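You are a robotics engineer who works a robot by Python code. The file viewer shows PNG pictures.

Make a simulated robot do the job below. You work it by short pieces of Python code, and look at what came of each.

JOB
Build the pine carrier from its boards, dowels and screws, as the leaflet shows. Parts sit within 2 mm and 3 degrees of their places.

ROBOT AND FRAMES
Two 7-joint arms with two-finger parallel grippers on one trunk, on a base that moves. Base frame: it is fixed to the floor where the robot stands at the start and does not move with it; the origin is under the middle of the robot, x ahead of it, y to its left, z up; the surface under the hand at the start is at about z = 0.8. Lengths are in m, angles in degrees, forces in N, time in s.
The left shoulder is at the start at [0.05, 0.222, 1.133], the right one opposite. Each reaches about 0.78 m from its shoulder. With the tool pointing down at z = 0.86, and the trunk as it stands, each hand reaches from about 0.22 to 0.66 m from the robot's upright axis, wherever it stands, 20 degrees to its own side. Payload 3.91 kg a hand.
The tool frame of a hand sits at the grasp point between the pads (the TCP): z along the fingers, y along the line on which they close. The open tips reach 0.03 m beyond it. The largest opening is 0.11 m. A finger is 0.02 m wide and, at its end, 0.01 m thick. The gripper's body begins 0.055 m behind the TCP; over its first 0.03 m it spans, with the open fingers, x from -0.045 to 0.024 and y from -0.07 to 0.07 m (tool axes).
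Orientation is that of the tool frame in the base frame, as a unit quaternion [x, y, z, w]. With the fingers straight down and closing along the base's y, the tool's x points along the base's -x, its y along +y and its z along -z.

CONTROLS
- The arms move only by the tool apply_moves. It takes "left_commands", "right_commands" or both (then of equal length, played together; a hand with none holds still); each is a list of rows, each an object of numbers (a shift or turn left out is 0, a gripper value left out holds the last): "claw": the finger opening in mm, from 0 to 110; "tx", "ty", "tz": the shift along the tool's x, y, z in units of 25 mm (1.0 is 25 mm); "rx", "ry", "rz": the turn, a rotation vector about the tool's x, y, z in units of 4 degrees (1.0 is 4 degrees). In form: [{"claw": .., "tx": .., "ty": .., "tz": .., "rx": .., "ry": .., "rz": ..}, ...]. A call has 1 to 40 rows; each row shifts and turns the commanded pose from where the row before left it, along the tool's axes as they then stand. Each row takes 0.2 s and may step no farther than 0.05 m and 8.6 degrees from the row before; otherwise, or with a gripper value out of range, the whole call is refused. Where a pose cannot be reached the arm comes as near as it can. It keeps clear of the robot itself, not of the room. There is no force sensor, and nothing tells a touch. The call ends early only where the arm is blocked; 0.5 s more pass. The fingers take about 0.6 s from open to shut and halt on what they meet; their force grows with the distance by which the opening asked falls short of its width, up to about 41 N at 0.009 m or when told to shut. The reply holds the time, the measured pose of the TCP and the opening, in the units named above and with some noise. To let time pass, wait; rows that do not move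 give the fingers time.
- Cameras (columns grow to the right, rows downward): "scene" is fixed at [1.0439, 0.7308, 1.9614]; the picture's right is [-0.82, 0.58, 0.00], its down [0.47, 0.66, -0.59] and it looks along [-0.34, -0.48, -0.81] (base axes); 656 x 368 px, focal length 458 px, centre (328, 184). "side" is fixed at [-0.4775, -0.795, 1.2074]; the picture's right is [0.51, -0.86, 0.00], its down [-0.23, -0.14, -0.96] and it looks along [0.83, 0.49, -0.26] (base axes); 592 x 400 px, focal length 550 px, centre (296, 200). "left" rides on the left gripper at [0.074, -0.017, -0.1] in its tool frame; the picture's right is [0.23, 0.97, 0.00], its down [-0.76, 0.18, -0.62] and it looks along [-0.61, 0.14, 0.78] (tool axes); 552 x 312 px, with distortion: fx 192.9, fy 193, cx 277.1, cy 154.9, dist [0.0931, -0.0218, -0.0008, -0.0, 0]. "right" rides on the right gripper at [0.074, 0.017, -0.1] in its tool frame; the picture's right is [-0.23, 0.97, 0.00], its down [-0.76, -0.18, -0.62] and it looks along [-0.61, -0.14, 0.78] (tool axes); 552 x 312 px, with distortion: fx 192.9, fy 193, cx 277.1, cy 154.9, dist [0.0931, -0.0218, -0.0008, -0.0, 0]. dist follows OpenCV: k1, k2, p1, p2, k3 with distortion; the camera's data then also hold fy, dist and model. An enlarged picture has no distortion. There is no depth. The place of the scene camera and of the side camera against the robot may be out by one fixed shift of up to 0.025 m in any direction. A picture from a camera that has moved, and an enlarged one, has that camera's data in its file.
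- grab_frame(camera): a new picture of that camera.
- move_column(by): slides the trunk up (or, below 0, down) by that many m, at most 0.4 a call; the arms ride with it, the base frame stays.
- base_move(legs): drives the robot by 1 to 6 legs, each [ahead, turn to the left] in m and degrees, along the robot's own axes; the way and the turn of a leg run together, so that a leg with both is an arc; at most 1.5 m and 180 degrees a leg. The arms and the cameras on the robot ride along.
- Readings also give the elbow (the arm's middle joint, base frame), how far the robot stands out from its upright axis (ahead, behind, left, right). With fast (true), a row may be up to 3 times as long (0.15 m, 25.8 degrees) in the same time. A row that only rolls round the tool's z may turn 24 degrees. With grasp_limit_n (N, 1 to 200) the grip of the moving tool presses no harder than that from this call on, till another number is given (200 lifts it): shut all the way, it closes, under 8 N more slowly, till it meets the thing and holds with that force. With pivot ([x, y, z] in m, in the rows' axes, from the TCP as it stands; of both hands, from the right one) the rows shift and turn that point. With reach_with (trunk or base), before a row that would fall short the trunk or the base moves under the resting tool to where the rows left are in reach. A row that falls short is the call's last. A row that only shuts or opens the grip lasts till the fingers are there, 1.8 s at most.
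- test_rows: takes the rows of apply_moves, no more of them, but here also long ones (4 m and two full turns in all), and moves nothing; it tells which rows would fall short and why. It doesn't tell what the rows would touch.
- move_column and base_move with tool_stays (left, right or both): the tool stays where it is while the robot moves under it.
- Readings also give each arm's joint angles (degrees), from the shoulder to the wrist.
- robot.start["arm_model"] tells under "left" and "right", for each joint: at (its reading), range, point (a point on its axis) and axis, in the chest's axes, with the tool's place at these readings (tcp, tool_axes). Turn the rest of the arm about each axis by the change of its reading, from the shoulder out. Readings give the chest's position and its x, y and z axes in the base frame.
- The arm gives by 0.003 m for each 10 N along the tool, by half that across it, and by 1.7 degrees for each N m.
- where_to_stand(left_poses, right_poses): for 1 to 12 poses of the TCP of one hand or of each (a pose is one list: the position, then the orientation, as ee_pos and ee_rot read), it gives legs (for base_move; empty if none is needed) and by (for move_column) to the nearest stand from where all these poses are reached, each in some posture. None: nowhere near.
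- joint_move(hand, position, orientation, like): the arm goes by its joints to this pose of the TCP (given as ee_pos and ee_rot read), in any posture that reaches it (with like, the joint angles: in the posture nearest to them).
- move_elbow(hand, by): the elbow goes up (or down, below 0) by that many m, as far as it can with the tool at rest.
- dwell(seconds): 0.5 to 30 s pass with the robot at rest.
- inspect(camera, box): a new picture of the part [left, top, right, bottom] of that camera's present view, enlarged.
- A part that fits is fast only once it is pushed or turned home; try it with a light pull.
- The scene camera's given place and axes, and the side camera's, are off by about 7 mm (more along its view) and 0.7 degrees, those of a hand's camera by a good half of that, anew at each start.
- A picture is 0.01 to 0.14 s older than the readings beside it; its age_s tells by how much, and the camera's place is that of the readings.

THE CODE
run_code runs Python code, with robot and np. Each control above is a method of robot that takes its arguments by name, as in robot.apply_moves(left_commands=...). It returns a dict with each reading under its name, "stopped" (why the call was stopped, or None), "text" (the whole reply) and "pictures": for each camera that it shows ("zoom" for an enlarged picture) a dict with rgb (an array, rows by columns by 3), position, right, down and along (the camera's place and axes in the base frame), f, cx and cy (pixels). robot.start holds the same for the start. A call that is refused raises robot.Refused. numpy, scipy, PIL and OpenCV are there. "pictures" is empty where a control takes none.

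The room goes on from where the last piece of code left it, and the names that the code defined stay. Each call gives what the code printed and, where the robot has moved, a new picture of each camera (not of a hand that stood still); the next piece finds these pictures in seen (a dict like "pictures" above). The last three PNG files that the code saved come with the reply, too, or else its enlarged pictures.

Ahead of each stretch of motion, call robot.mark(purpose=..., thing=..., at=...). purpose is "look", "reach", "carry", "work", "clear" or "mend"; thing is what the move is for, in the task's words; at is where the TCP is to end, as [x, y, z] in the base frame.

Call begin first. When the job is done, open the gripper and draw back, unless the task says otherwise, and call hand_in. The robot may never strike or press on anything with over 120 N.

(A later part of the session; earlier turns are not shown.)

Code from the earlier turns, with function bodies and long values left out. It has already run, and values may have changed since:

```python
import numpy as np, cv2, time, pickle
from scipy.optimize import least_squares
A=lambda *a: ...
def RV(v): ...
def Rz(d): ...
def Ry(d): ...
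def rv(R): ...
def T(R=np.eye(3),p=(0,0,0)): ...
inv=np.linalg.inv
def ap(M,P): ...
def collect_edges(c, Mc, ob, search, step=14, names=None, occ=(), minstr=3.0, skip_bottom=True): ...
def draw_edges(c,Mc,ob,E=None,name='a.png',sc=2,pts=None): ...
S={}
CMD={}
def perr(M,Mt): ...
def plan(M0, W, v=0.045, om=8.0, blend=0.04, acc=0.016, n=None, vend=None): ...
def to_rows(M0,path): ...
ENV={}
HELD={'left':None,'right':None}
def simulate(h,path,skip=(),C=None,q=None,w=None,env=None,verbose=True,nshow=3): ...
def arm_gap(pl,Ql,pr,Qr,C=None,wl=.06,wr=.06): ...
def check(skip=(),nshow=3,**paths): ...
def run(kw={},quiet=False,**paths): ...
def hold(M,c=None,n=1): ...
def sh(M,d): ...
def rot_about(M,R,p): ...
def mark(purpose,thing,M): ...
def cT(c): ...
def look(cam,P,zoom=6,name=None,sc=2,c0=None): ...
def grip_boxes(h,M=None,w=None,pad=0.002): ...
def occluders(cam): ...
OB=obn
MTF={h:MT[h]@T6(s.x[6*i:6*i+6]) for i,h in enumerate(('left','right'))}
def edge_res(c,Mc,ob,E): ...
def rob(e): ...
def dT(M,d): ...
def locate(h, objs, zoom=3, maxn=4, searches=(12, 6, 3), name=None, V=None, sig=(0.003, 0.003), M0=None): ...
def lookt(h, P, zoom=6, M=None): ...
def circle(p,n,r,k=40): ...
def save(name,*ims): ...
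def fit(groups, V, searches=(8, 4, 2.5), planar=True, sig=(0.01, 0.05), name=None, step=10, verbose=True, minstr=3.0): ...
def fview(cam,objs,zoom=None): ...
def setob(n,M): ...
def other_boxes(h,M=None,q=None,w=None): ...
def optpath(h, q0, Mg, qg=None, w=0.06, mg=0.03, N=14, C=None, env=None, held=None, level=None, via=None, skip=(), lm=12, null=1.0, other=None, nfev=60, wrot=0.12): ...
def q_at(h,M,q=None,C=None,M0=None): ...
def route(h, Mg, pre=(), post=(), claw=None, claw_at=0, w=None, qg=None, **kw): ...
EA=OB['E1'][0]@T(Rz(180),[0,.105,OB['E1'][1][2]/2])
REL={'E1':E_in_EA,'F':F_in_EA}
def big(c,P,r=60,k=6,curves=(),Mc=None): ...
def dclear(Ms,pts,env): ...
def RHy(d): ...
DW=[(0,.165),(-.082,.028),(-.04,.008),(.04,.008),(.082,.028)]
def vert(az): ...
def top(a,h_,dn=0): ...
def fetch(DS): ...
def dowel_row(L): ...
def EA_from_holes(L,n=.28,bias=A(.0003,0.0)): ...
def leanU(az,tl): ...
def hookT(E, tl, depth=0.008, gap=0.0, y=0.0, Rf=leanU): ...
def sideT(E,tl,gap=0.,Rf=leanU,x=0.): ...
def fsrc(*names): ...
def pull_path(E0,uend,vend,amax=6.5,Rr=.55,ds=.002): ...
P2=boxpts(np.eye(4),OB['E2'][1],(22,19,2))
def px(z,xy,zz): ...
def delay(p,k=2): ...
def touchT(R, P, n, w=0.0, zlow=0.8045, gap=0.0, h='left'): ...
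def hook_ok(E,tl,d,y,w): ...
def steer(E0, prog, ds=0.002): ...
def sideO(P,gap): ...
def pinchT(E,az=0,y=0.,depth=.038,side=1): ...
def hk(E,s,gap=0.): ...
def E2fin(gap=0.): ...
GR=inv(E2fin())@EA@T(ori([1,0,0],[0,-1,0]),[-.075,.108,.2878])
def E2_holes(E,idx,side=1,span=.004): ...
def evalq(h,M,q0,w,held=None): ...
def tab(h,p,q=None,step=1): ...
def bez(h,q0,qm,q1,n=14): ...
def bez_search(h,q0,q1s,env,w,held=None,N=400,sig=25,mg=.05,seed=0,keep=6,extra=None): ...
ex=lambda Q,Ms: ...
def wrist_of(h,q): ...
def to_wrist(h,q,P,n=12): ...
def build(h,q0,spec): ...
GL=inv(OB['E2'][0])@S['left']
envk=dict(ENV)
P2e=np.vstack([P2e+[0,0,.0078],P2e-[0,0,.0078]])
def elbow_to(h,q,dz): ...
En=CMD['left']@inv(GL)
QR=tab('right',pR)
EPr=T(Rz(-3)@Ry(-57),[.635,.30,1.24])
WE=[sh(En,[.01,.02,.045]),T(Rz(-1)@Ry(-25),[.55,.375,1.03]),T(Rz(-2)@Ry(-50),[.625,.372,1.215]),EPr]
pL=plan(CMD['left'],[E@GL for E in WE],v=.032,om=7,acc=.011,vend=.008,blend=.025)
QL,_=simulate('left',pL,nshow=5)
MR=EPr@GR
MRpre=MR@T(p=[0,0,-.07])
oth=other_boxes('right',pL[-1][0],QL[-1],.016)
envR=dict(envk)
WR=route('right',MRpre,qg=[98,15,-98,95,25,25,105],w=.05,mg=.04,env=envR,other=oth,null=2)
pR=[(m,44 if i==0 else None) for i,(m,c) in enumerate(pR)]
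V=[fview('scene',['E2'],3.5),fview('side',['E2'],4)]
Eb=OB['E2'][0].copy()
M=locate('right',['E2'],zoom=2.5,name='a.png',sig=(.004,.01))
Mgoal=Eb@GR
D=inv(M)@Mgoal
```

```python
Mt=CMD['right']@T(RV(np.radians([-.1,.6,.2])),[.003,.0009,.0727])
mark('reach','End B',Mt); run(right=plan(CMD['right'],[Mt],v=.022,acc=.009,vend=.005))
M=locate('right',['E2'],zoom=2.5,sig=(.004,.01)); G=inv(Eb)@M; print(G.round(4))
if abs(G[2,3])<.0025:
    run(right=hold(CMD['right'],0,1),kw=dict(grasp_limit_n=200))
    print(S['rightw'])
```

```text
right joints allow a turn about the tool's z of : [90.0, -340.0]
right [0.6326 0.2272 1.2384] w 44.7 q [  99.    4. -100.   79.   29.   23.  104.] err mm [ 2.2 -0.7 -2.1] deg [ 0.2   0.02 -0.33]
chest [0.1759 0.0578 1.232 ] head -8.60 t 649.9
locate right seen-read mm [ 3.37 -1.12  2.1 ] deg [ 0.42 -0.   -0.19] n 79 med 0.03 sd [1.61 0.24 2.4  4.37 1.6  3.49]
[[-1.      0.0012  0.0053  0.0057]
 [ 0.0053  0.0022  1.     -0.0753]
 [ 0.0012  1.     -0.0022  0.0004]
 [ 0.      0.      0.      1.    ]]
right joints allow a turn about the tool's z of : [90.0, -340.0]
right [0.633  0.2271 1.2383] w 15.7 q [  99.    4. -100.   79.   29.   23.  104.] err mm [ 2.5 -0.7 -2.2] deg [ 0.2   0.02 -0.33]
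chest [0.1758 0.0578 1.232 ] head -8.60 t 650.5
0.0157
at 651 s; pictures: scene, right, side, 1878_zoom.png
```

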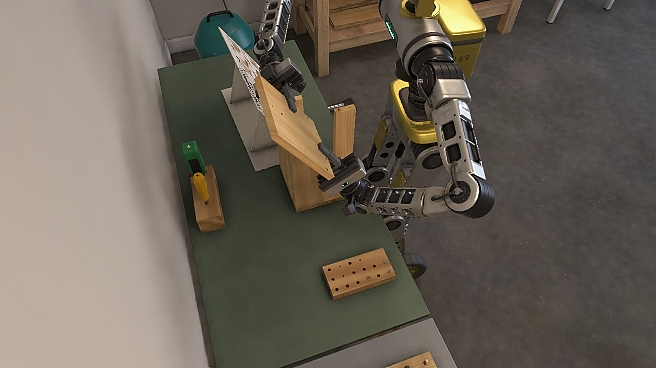

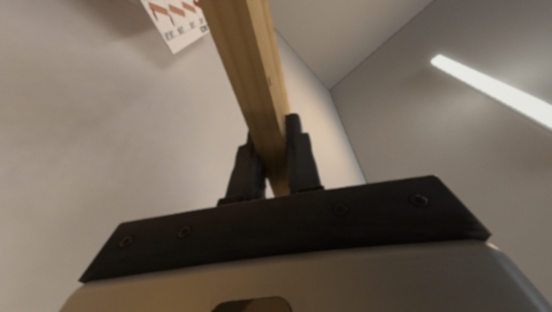

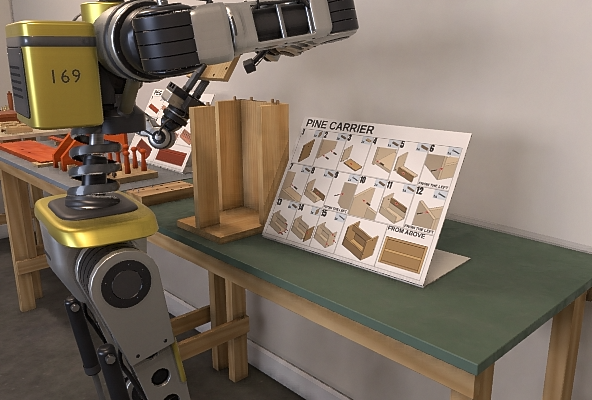

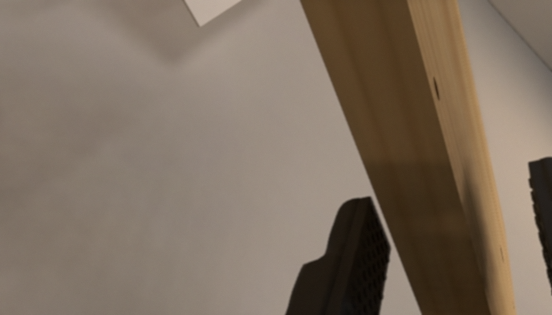

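```python
GRr=inv(Eb)@S['right']; GRc=inv(Eb)@CMD['right']; print(GRr.round(4))
HELD['left']=None; HELD['right']=ap(inv(GRr),P2e)
Ehov=E2fin(.035)
WE=[T(Rz(-2)@Ry(-85),[.63,.255,1.25]),T(Rz(-1)@Ry(-125),[.585,.185,1.245]),T(Ry(-165),[.54,.15,1.19]),Ehov]
pR=plan(CMD['right'],[E@GRc for E in WE],v=.03,om=7.5,acc=.01,vend=.006,blend=.02)
QR,_=simulate('right',pR,nshow=5)
Lw=CMD['left']@T(p=[0.008,0,-.07]); pL1=plan(CMD['left'],[Lw],v=.03,acc=.012)
Lsb=T(vert(-90),[.52,.385,1.185])
envL=dict(envk); envL['E2']=(Ehov,OB['E2'][1]); envL['ko2']=(T(p=[.55,.14,1.2]),A(.27,.23,.3))
W2=optpath('left',q_at('left',Lw),Lsb,[95,65,-80,130,-90,90,30],w=.044,mg=.04,env=envL,other=other_boxes('left',pR[-1][0],QR[-1],.016),null=2)
pL2=plan(CMD['left'],[Lw]+W2,v=.04,om=8,acc=.012,blend=.02); QL=tab('left',pL2); simulate('left',pL2,env=envL,w=.044,nshow=5)
print(robot.test_rows(left_commands=to_rows(CMD['left'],pL2)[:40])['text'])
```

```text
[[-1.      0.0008 -0.0025  0.0021]
 [-0.0025  0.0034  1.     -0.0743]
 [ 0.0009  1.     -0.0034  0.0018]
 [ 0.      0.      0.      1.    ]]
right 20 rows; ik err 0.0 mm; limit margin (27, 2, 0); q end [ 64.  38. -80. 114. -26.  25.   6.] clear [(18, 'finger', 'S1', 19), (22, 'held', 't3', 19), (22, 'held', 't0', 19), (23, 'held', 't2', 19), (23, 'held', 't1', 19)]
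optpath left costs [0.096] len 0.55 q end [ 17. 101.   8. 122. -67. 105. -47.]
[0.575 0.335 1.146] [ 0.51 -0.29  0.81] [  10.   81.  -57.  116. -112.  -92.   50.] 
[0.563 0.344 1.127] [ 0.51 -0.29  0.81] [   7.   80.  -59.  113. -114.  -96.   51.] 
[0.555 0.355 1.099] [ 0.52 -0.29  0.8 ] [   5.   79.  -60.  109. -116.  -99.   51.] 
[0.58  0.348 1.091] [ 0.55 -0.32  0.78] [   8.   76.  -59.  106. -115.  -94.   45.] 
[0.604 0.342 1.086] [ 0.58 -0.34  0.74] [  10.   74.  -58.  104. -114.  -88.   40.] 
[0.626 0.338 1.083] [ 0.63 -0.36  0.69] [  11.   74.  -57.  103. -113.  -82.   34.] 
[0.647 0.335 1.081] [ 0.68 -0.38  0.63] [  13.   74.  -57.  102. -111.  -75.   28.] 
[0.668 0.334 1.079] [ 0.73 -0.38  0.56] [  15.   74.  -56.  102. -108.  -69.   22.] 
[0.688 0.334 1.079] [ 0.78 -0.39  0.48] [  17.   74.  -55.  102. -105.  -61.   16.] 
[0.708 0.335 1.079] [ 0.83 -0.4   0.4 ] [  19.   75.  -54.  103. -101.  -53.   10.] 
[0.726 0.335 1.08 ] [ 0.86 -0.41  0.3 ] [ 21.  76. -53. 103. -97. -44.   4.] 
[0.742 0.336 1.083] [ 0.89 -0.42  0.19] [ 24.  77. -51. 104. -93. -35.  -2.] 
[0.754 0.336 1.088] [ 0.89 -0.44  0.07] [ 27.  79. -50. 104. -90. -24.  -7.] 
[0.758 0.336 1.094] [ 0.88 -0.47 -0.05] [ 30.  81. -49. 105. -88. -13.  -9.] 
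[0.754 0.338 1.102] [ 0.85 -0.49 -0.17] [ 35.  84. -50. 106. -98.  -3.   2.] 
[0.749 0.338 1.111] [ 0.81 -0.51 -0.29] [ 47.  86. -57. 107. -77.   9. -19.] 
[0.738 0.335 1.121] [ 0.75 -0.52 -0.41] [ 51.  87. -56. 108. -79.  21. -17.] 
[0.724 0.333 1.132] [ 0.69 -0.51 -0.52] [ 54.  87. -53. 109. -81.  33. -16.] 
[0.704 0.334 1.146] [ 0.62 -0.48 -0.62] [ 58.  88. -51. 111. -82.  46. -15.] 
[0.682 0.334 1.163] [ 0.55 -0.44 -0.71] [ 62.  87. -48. 113. -82.  59. -14.] 
[0.653 0.335 1.184] [ 0.48 -0.39 -0.79] [ 66.  87. -45. 115. -81.  72. -15.] 
[0.622 0.337 1.208] [ 0.41 -0.36 -0.84] [ 70.  86. -41. 116. -77.  84. -17.] 
[0.591 0.342 1.223] [ 0.35 -0.36 -0.86] [ 72.  89. -39. 118. -71.  89. -23.] 
[0.57  0.35  1.216] [ 0.3  -0.41 -0.86] [ 71.  95. -40. 119. -64.  86. -34.] 
[0.565 0.354 1.201] [ 0.21 -0.4  -0.89] [ 69.  94. -41. 117. -63.  90. -41.] 
[0.56  0.358 1.188] [ 0.12 -0.34 -0.93] [ 69.  91. -42. 116. -65.  96. -45.] 
[0.546 0.368 1.186] [ 0.07 -0.23 -0.97] [ 70.  90. -40. 118. -68. 104. -44.] 
[0.533 0.376 1.186] [ 0.04 -0.12 -0.99] [ 70.  88. -39. 120. -70. 111. -43.] 
[0.524 0.382 1.185] [ 0.01 -0.04 -1.  ] [ 93.  88. -62. 121. -71. 114. -43.] 
[0.52  0.385 1.185] [ 0.  0. -1.] [ 138.   88. -108.  122.  -71.  114.  -44.] 
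left 30 rows; ik err 0.0 mm; limit margin (1, 6, 29); q end [ 138.   88. -108.  122.  -71.  114.  -44.] clear [(25, 'cam', 'ko2', 29), (35, 'body', 'ko2', 9), (38, 'tip', 'ko2', 19), (45, 'body', 'ko', 9), (46, 'box', 'ko2', 0)]
every row is in reach
at 651 s; pictures: scene, side
```

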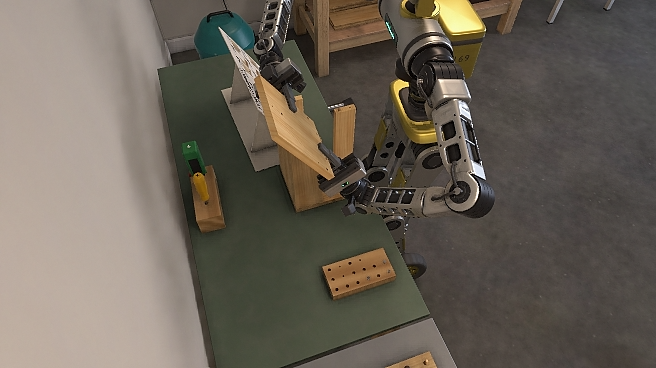

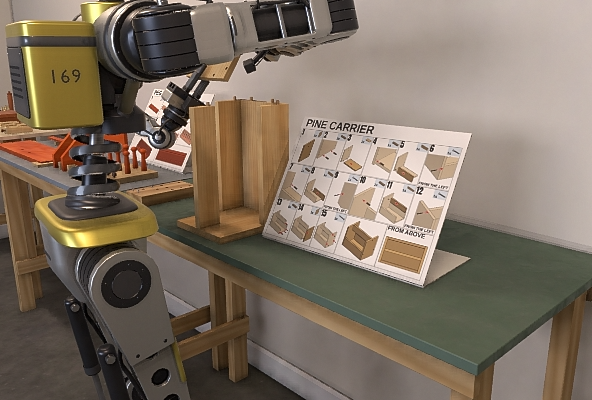

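```python
pR2=hold(CMD['right'],None,3)+pR
envT=dict(ENV); 
QL1,_=simulate('left',pL1,w=.044,nshow=3)
Lb=other_boxes('right',pL1[-1][0],QL1[-1],.044)
print([dclear([m@inv(GRc)],P2,Lb)[0][0] for m,c in pR])
mark('clear','End B',Lw); run(left=hold(CMD['left'],44,1),quiet=True)
run(left=pL1,quiet=True)
mark('carry','End B',pR[-1][0]); run(right=pR)
setob('E2',S['right']@inv(GRr))
V=[fview('scene',['E2'],4),fview('side',['E2'],4)]; fit([['E2']],V,searches=(14,6,2.5),planar=False,name='a.png'); print(perr(OB['E2'][0],E2fin()))
```

```text
left 4 rows; ik err 0.0 mm; limit margin (14, 6, 3); q end [   4.   79.  -61.  109. -116. -101.   52.] clear [(58, 'wrist', 'pins', 3), (66, 'box', 'S2', 0), (68, 'wrist', 'block', 3)]
[27, 29, 31, 37, 44, 50, 57, 66, 77, 89, 97, 101, 105, 107, 106, 105, 102, 101, 102, 102]
left joints allow a turn about the tool's z of : [220.0, -120.0]
left joints allow a turn about the tool's z of : [220.0, -120.0]
right joints allow a turn about the tool's z of : [240.0, -210.0]
right [0.5313 0.0725 1.1324] w 15.7 q [ 63.  38. -79. 114. -27.  25.   6.] err mm [ 2.   0.4 -0.7] deg [ 0.19  0.09 -0.2 ]
chest [0.1757 0.0577 1.232 ] head -8.60 t 656.7
fit ['E2'] moved mm [4.97 1.08 0.12] deg [ 0.3  -0.05 -0.23] n 101 sd [0.4 1.  1.  1.4 1.6 1.4]
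   med px 0.13, share within 1 px 0.99
(array([ 7.2271,  2.0697, 31.1204]), array([ 0.3368,  0.0179, -0.7724]))
at 657 s; pictures: scene, right, left, side, a.png
```

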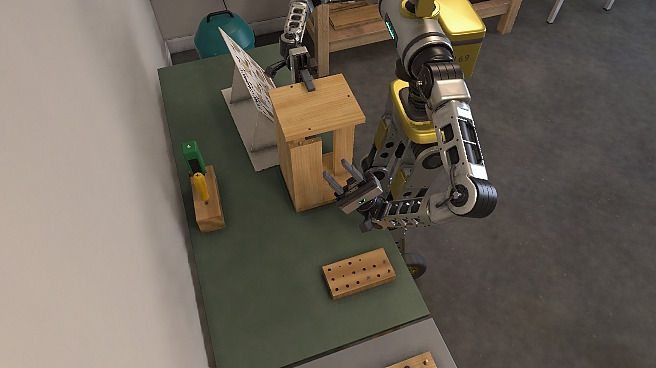

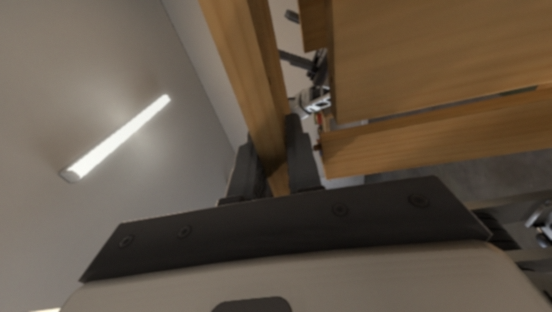

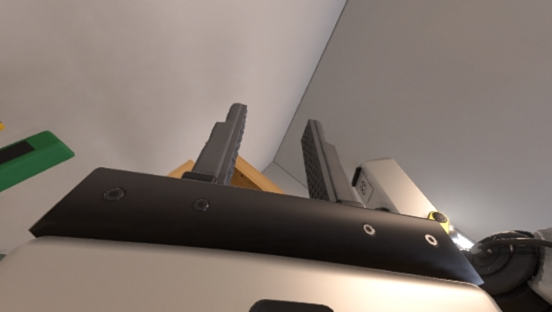

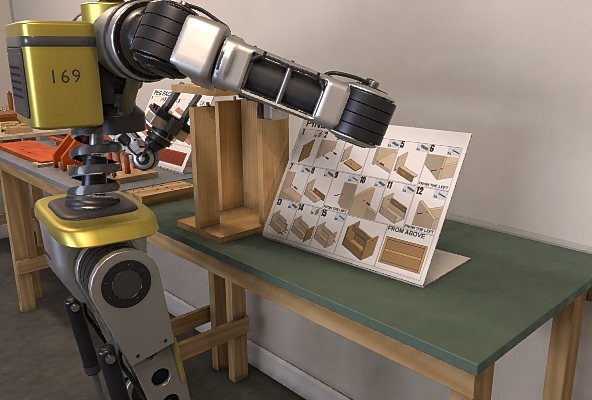

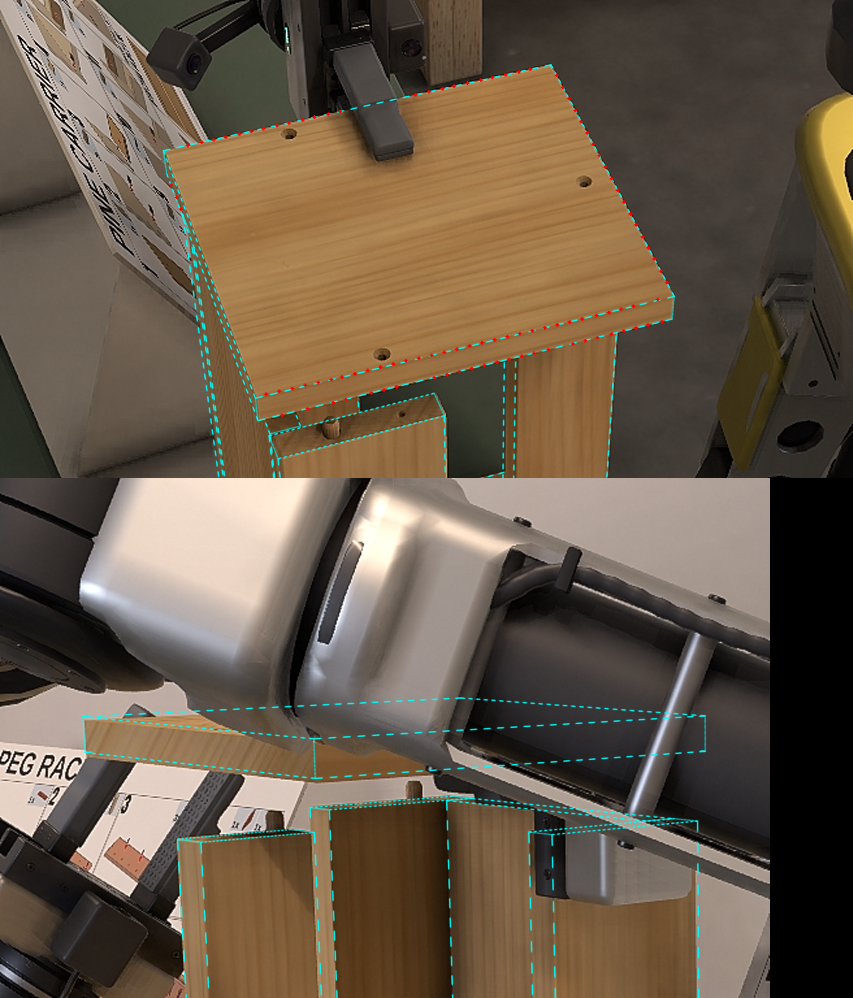

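```python
def joint_meas(name='a.png',searches=(6,3,2),side=True,upd_=True):
    E0=OB['E2'][0].copy(); Vs=[look('scene',ap(EA,[a,h_,.29]),6) for a,h_ in ((.06,.05),(.06,.17),(-.05,.1))]
    for c in Vs: c['occ']=occluders('scene')
    if side:
        c=look('side',ap(EA,[0,.19,.285]),6); c['occ']=[b for b in occluders('side')[:2]]+grip_boxes('right'); Vs.append(c)
    S['rightpic']=robot.grab_frame(camera='right')['pictures']['right']; Mr0=S['right'].copy()
    Vr=[lookt('right',ap(EA,P),3,Mr0) for P in ([-.09,.015,.288],[-.09,.07,.285])]
    for c in Vr: c['occ']=grip_boxes('right')
    ctr=ap(EA,[0,.06,.28]); names=['E2','S1','S2','F','H']; base={k:OB[k] for k in OB}
    def obs(x):
        o=dict(base); o['E2']=(dT(E0,x[:6]),base['E2'][1]); D=rot_about(np.eye(4),Rz(np.degrees(x[14])),ctr); D[:2,3]+=x[12:14]
        for k in REL: o[k]=(D@base[k][0],base[k][1])
        return o,D
    pr=np.r_[[.01]*3,[.05]*3,[.005]*3,[.01]*3,.001,.001,.003]; x=np.zeros(15)
    cams=lambda x:[cT(c) for c in Vs]+[dT(Mr0,x[6:12])@MTF['right']]*len(Vr)
    for j,search in enumerate((14,)+tuple(searches)):
        o,_=obs(x)
        for c,M in zip(Vs+Vr,cams(x)): c['E']=collect_edges(c,M,o,search*(2 if c['cam']=='right' else 1) if (j or c['cam']=='right') else searches[0],names=names,occ=c['occ'],skip_bottom=False,step=10)
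        def f(x): o,_=obs(x); return np.concatenate([x/pr]+[rob(edge_res(c,M,o,c['E'])/(0.15*search*(2 if c['cam']=='right' else 1))) for c,M in zip(Vs+Vr,cams(x))])
        s=least_squares(f,x,x_scale=.001); x=s.x
    o,D=obs(x); sd=np.sqrt(np.diag(inv(s.jac.T@s.jac)))
    print('n/med',[(sum(len(q[2]) for q in c['E']),round(float(np.median(np.abs(edge_res(c,M,o,c['E'])))),2) if c['E'] else 0) for c,M in zip(Vs+Vr,cams(x))])
    e=perr(o['E2'][0],D@E2fin()); print('End B - seat: mm',e[0].round(2),'deg',e[1].round(2),'sd',(sd[:6]*1e3).round(2),'| tower',(x[12:14]*1e3).round(2),round(np.degrees(x[14]),2),'| R true-read',(x[6:9]*1e3).round(1))
    ims=[draw_edges(c,M,o,c['E'],None,1.3) for c,M in zip(Vs+Vr,cams(x))]; hmax=max(i.shape[0] for i in ims); wmax=max(i.shape[1] for i in ims)
    ims=[np.pad(i,((0,hmax-i.shape[0]),(0,wmax-i.shape[1]),(0,0))) for i in ims]+[np.zeros((hmax,wmax,3),np.uint8)]*(len(ims)%2)
    save(name,*[np.hstack(ims[i:i+2]) for i in range(0,len(ims),2)])
    if upd_: OB['E2']=o['E2']
    return o['E2'][0],D
Em,D=joint_meas()
```

```text
n/med [(272, 0.32), (163, 0.29), (155, 0.32), (116, 0.49), (132, 0.29), (165, 0.27)]
End B - seat: mm [ 7.3  -0.42 28.59] deg [ 0.26  0.43 -1.  ] sd [0.03 0.04 0.03 0.23 0.31 0.38] | tower [-1.26  0.26] -0.06 | R true-read [ 0.3 -1.7 -1. ]
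at 657 s; pictures: a.png
```

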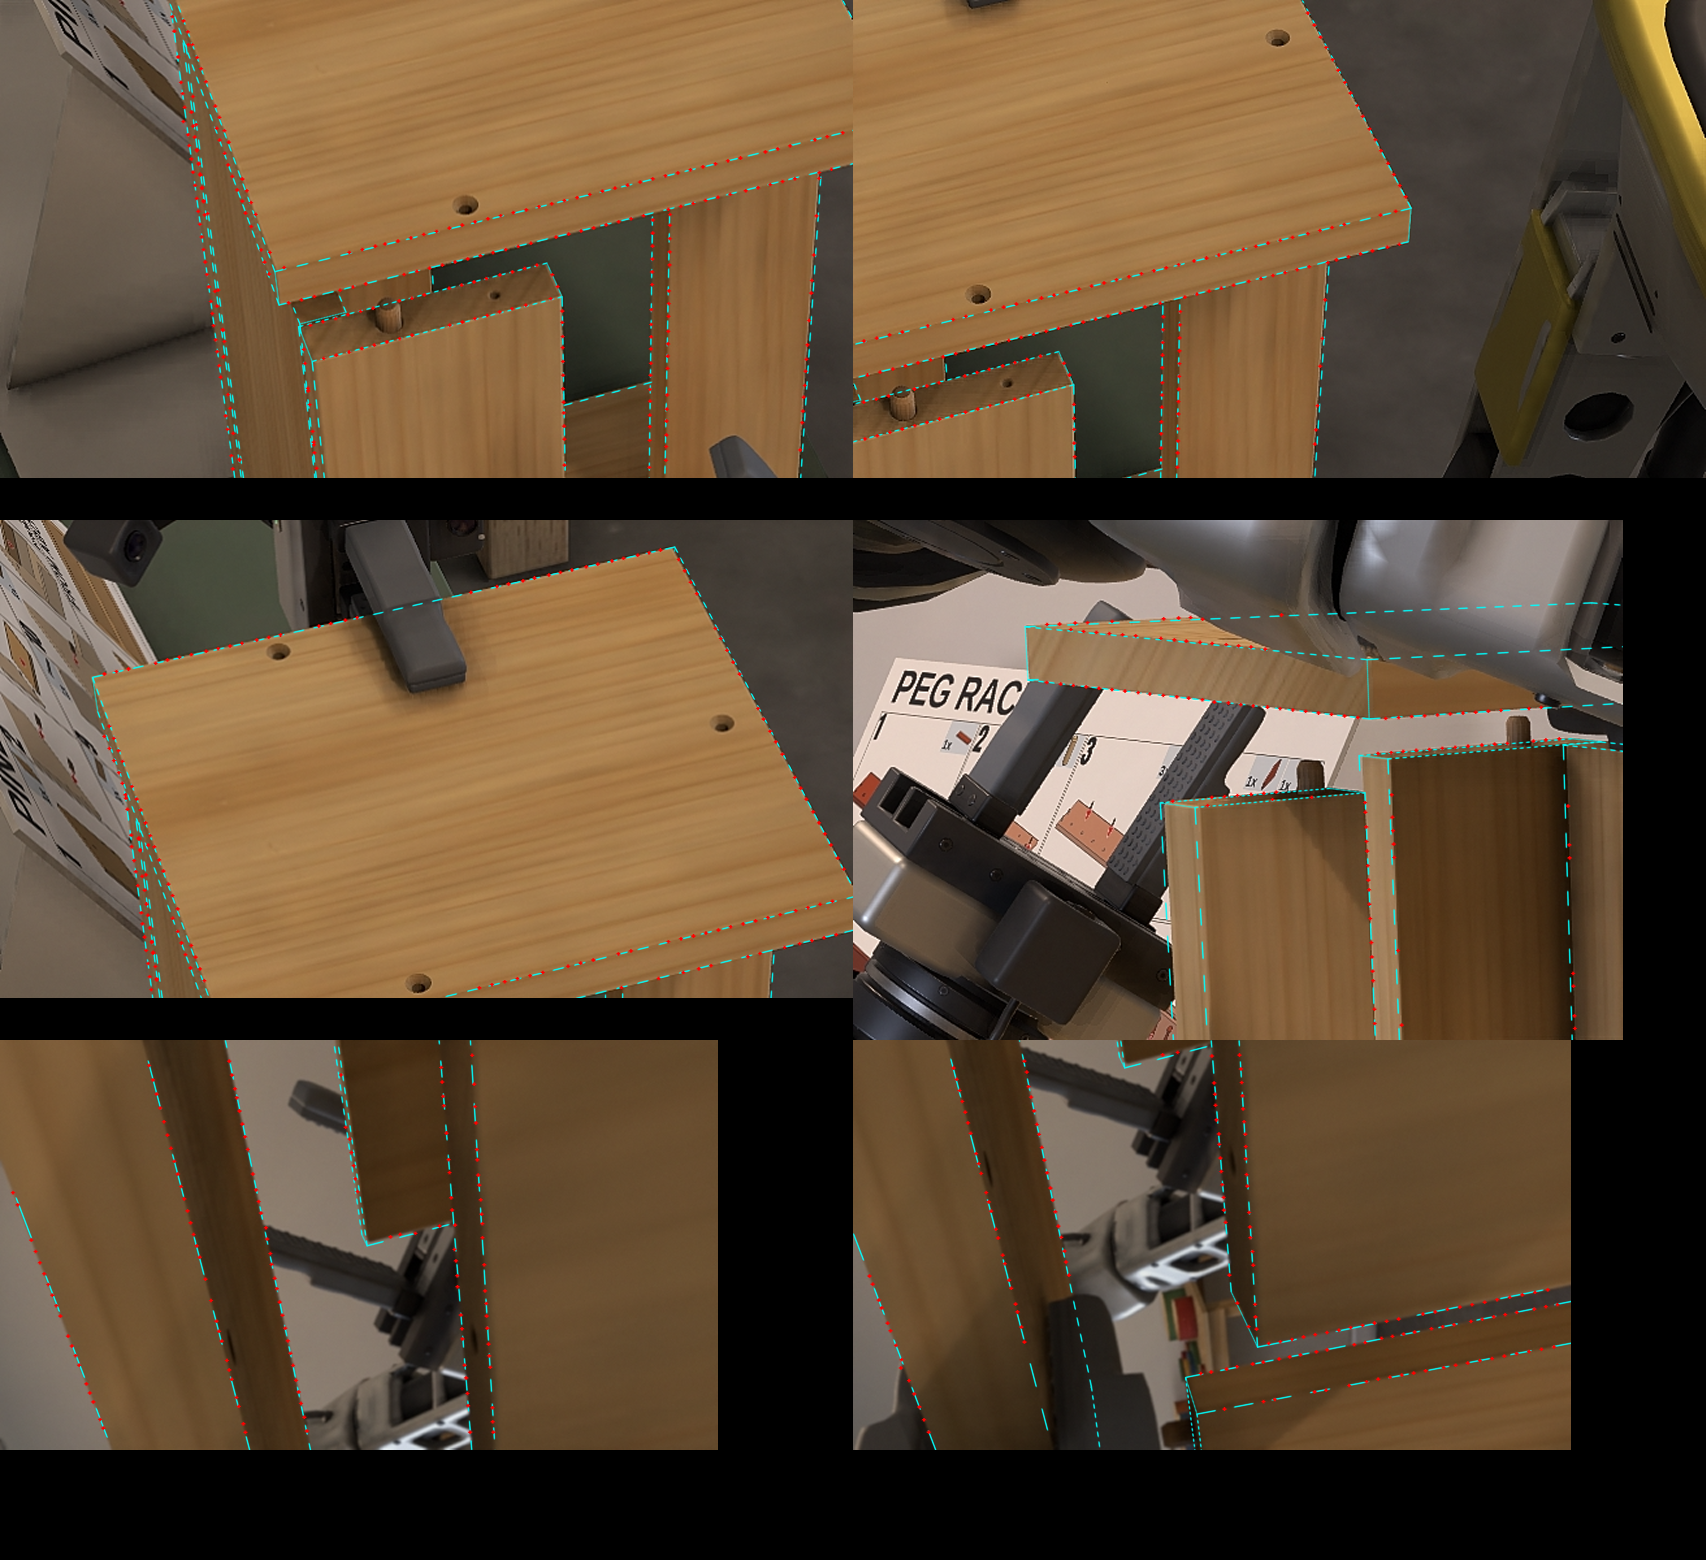

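```python
def joint_meas(name='a.png',searches=(5,3,2),first=12):
    E0=OB['E2'][0].copy(); Vs=[look('scene',ap(EA,[a,h_,.29]),6) for a,h_ in ((.06,.05),(.06,.17),(-.05,.1))]
    for c in Vs: c['occ']=occluders('scene')
    c=look('side',ap(EA,[0,.19,.285]),6); c['occ']=[b for b in occluders('side')[:2]]+grip_boxes('right'); Vs.append(c)
    S['rightpic']=robot.grab_frame(camera='right')['pictures']['right']; Mr0=S['right'].copy()
    Vr=[lookt('right',ap(EA,P),3,Mr0) for P in ([-.09,.0,.288],[-.09,.07,.285])]
    for c in Vr: c['occ']=grip_boxes('right')
    names=['E2','S1','S2','F','H']; base=dict(OB)
    def obs(x):
        o=dict(base); o['E2']=(dT(E0,x[:6]),base['E2'][1]); o['H']=(sh(base['H'][0],[x[16],x[17],0]),base['H'][1]); return o
    pr=np.r_[[.01]*3,[.05]*3,[.005]*3,[.01]*3,[.001]*4,.001,.001]; x=np.zeros(18)
    def cams(x): return [cT(c)@T(RV(np.r_[x[12:14] if c['cam']=='scene' else x[14:16],0])) for c in Vs]+[dT(Mr0,x[6:12])@MTF['right']]*len(Vr)
    for j,search in enumerate((first,)+tuple(searches)):
        o=obs(x)
        for c,M in zip(Vs+Vr,cams(x)): c['E']=collect_edges(c,M,o,search*(2 if c['cam']=='right' else 1) if (j or c['cam']=='right') else searches[0]+1,names=names,occ=c['occ'],skip_bottom=False,step=10)
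        def f(x): o=obs(x); return np.concatenate([x/pr]+[rob(edge_res(c,M,o,c['E'])/(0.15*search*(2 if c['cam']=='right' else 1))) for c,M in zip(Vs+Vr,cams(x))])
        s=least_squares(f,x,x_scale=.001); x=s.x
    o=obs(x)
    print('n/med',[(sum(len(q[2]) for q in c['E']),round(float(np.median(np.abs(edge_res(c,M,o,c['E'])))),2) if c['E'] else 0) for c,M in zip(Vs+Vr,cams(x))])
    e=perr(o['E2'][0],E2fin()); print('End B - seat: mm',e[0].round(2),'deg',e[1].round(2),'| cam mrad',(x[12:16]*1e3).round(2),'handle',(x[16:]*1e3).round(2),'| R true-read',(x[6:9]*1e3).round(1))
    print('holes - dowels',[((ap(o['E2'][0],ap(inv(E2fin()),top(a,h_)))-top(a,h_))*1e3).round(1).tolist() for a,h_ in DW])
    ims=[draw_edges(c,M,o,c['E'],None,1.3) for c,M in zip(Vs+Vr,cams(x))]; hmax=max(i.shape[0] for i in ims); wmax=max(i.shape[1] for i in ims)
    ims=[np.pad(i,((0,hmax-i.shape[0]),(0,wmax-i.shape[1]),(0,0))) for i in ims]
    save(name,*[np.hstack(ims[i:i+2]) for i in range(0,len(ims),2)]); OB['E2']=o['E2']; S['GRm']=inv(o['E2'][0])@S['right']
    return o['E2'][0]
Em=joint_meas()
Mt=E2fin(.0135)@inv(Em)@CMD['right']
run(right=plan(CMD['right'],[Mt],v=.007,acc=.004,vend=.002))
OB['E2']=(S['right']@inv(S['GRm']),OB['E2'][1]); Em=joint_meas()
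```

```text
n/med [(261, 0.32), (162, 0.28), (164, 0.31), (147, 0.36), (146, 0.17), (163, 0.23)]
End B - seat: mm [ 7.09 -0.54 28.36] deg [ 0.22  0.28 -0.93] | cam mrad [-0.13 -0.92 -0.31  0.11] handle [-0.42 -0.63] | R true-read [ 1.5 -2.2 -1. ]
holes - dowels [[7.1, 0.5, 28.7], [5.7, -1.7, 27.7], [6.4, -2.1, 27.7], [7.7, -2.1, 28.0], [8.4, -1.8, 28.3]]
right joints allow a turn about the tool's z of : [240.0, -210.0]
right [0.5255 0.0734 1.1177] w 15.7 q [ 61.  38. -79. 114. -28.  25.   4.] err mm [ 2.   1.  -0.8] deg [ 0.23 -0.06 -0.56]
chest [0.1758 0.0577 1.232 ] head -8.60 t 657.9
n/med [(263, 0.29), (145, 0.27), (141, 0.17), (163, 0.36), (111, 0.08), (140, 0.12)]
End B - seat: mm [ 0.27  1.27 12.97] deg [-0.05 -0.4  -0.21] | cam mrad [-0.14 -0.83 -0.55  0.11] handle [-0.8  -1.29] | R true-read [ 0.4 -1.3 -1.4]
holes - dowels [[0.3, 1.5, 12.5], [0.0, 1.0, 13.6], [0.2, 0.9, 13.7], [0.5, 0.9, 13.6], [0.6, 1.0, 13.4]]
at 658 s; pictures: scene, right, side, a.png
```

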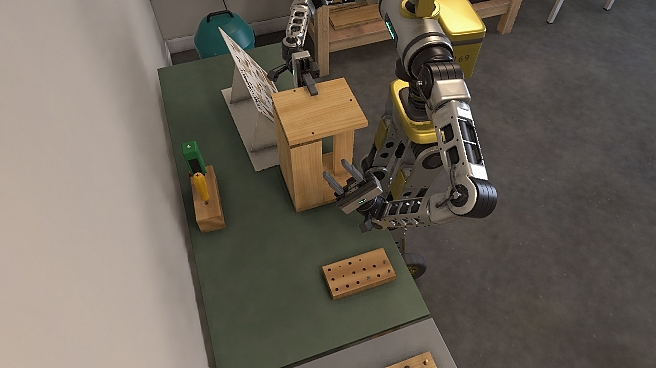

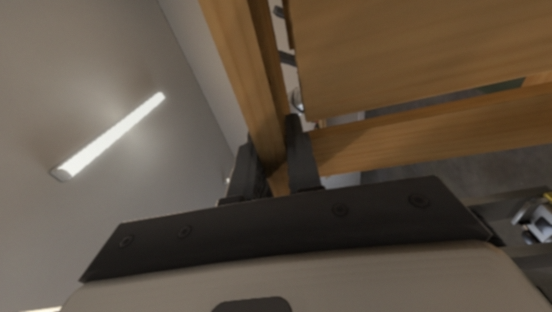

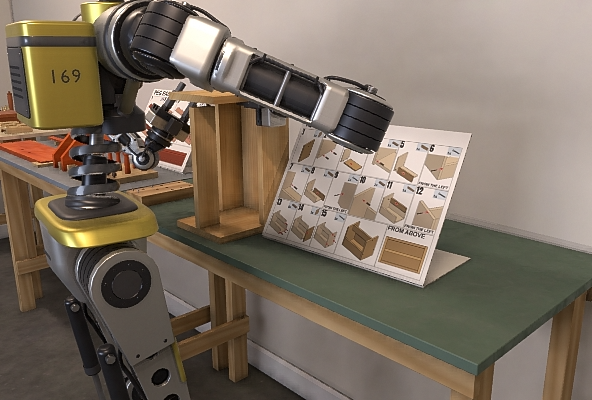

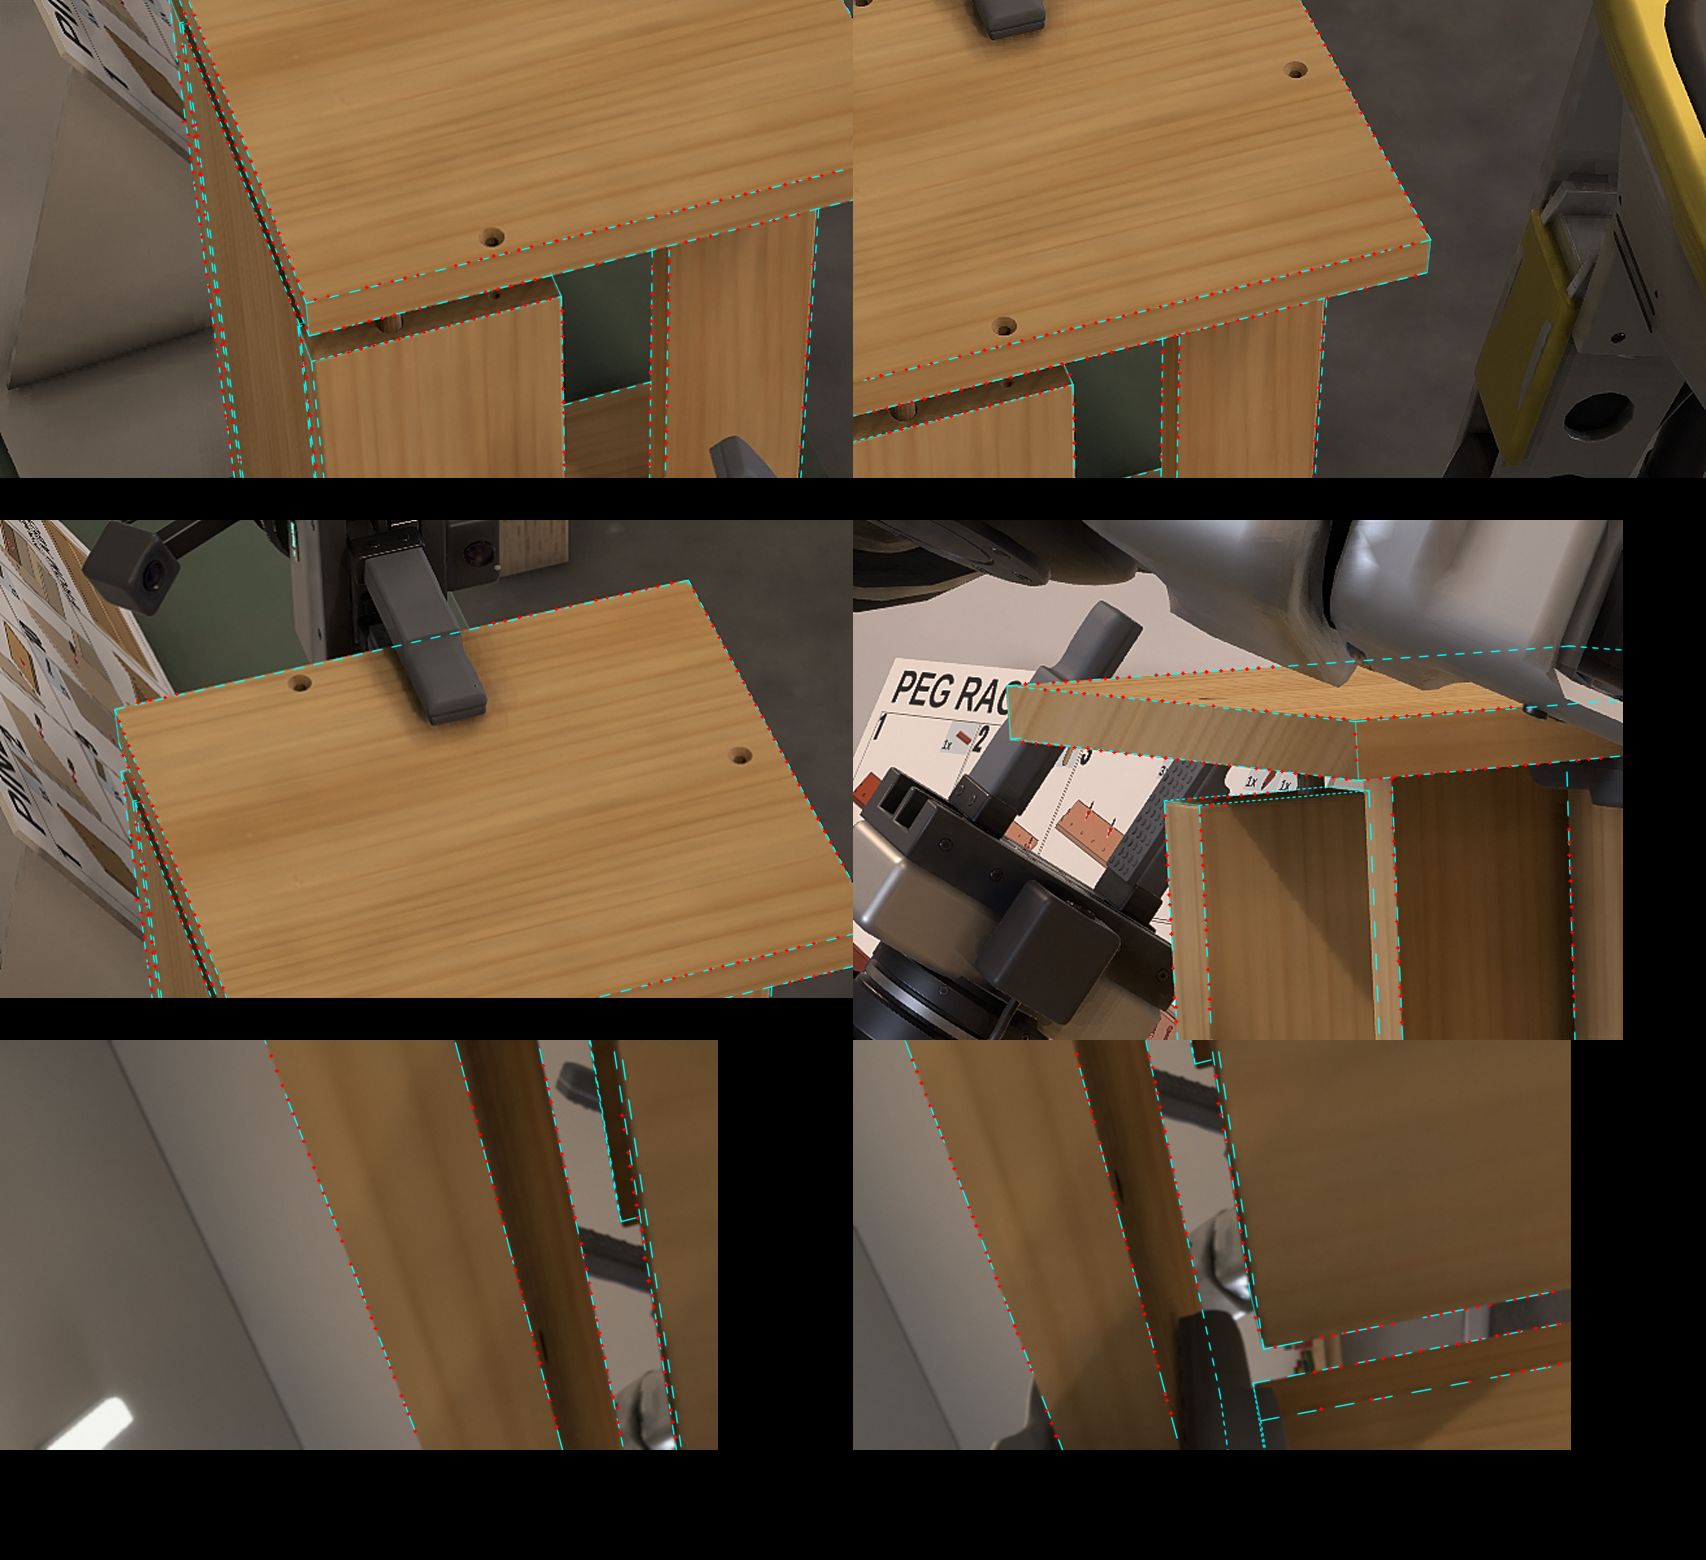

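```python
def dowel_views(E,name='a.png'):
    ims=[]; Mr=sh(S['right'],A(.0004,-.0013,-.0014))
    for cam,(a,h_),off in (('side',(0,.165),(-.55e-3,.11e-3)),('scene',(.082,.028),(-.14e-3,-.83e-3)),('right',(-.082,.028),None)):
        P=top(a,h_,.005)
        if cam=='right': c=lookt('right',P,6,Mr); Mc=c['M']
        else: c=look(cam,P,6); Mc=cT(c)@T(RV(np.r_[off,0]))
        Ph=ap(E,ap(inv(E2fin()),top(a,h_)))
        im=big(c,P,36 if cam!='right' else 108,9 if cam!='right' else 3,[circle(top(a,h_),[0,0,1],.0038,16),circle(top(a,h_,.009),[0,0,1],.0038,16),circle(Ph,[0,0,1],.0038,16)],Mc)[0]
        ims.append(np.clip((im/255.)**.7*290,0,255).astype(np.uint8))
    save(name,np.hstack(ims))
dowel_views(Em); print(DW, REL['H'].round(4))
```

```text
[(0, 0.165), (-0.082, 0.028), (-0.04, 0.008), (0.04, 0.008), (0.082, 0.028)] [[ 0.      0.      1.      0.    ]
 [ 0.     -1.      0.      0.1805]
 [ 1.      0.     -0.      0.14  ]
 [ 0.      0.      0.      1.    ]]
at 658 s; pictures: a.png
```

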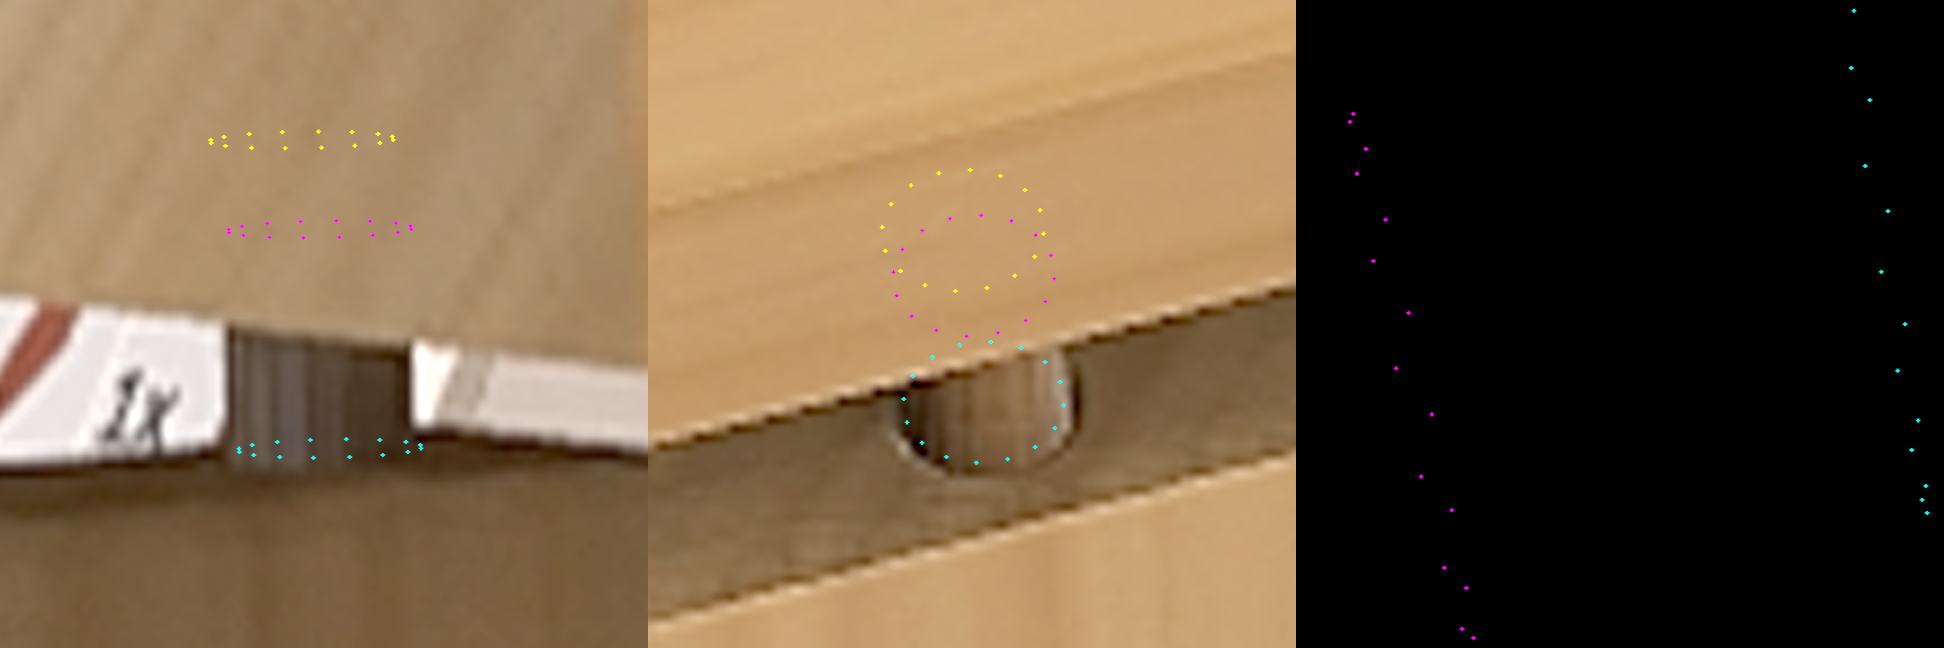

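```python
Mt=sh(E2fin(.0113),[0,.0003,0])@inv(Em)@CMD['right']
run(right=plan(CMD['right'],[Mt],v=.002,acc=.001,vend=.001))
OB['E2']=(S['right']@inv(S['GRm']),OB['E2'][1]); Em=joint_meas(first=6)
```

```text
right joints allow a turn about the tool's z of : [240.0, -210.0]
right [0.5253 0.0706 1.1154] w 15.7 q [ 61.  38. -79. 113. -27.  26.   4.] err mm [ 1.9 -0.8 -1.4] deg [ 0.21 -0.13 -0.27]
chest [0.1758 0.0577 1.232 ] head -8.60 t 658.5
n/med [(263, 0.25), (144, 0.24), (166, 0.13), (149, 0.32), (89, 0.06), (131, 0.1)]
End B - seat: mm [-0.24  0.43 12.46] deg [ 0.05 -0.15  0.37] | cam mrad [-0.11 -0.82 -0.42  0.09] handle [-0.84 -1.33] | R true-read [0.4 0.7 0.3]
holes - dowels [[-0.2, 0.1, 12.3], [0.3, 0.9, 12.6], [0.0, 1.1, 12.7], [-0.5, 1.1, 12.8], [-0.7, 0.9, 12.7]]
at 659 s; pictures: scene, side, a.png
```

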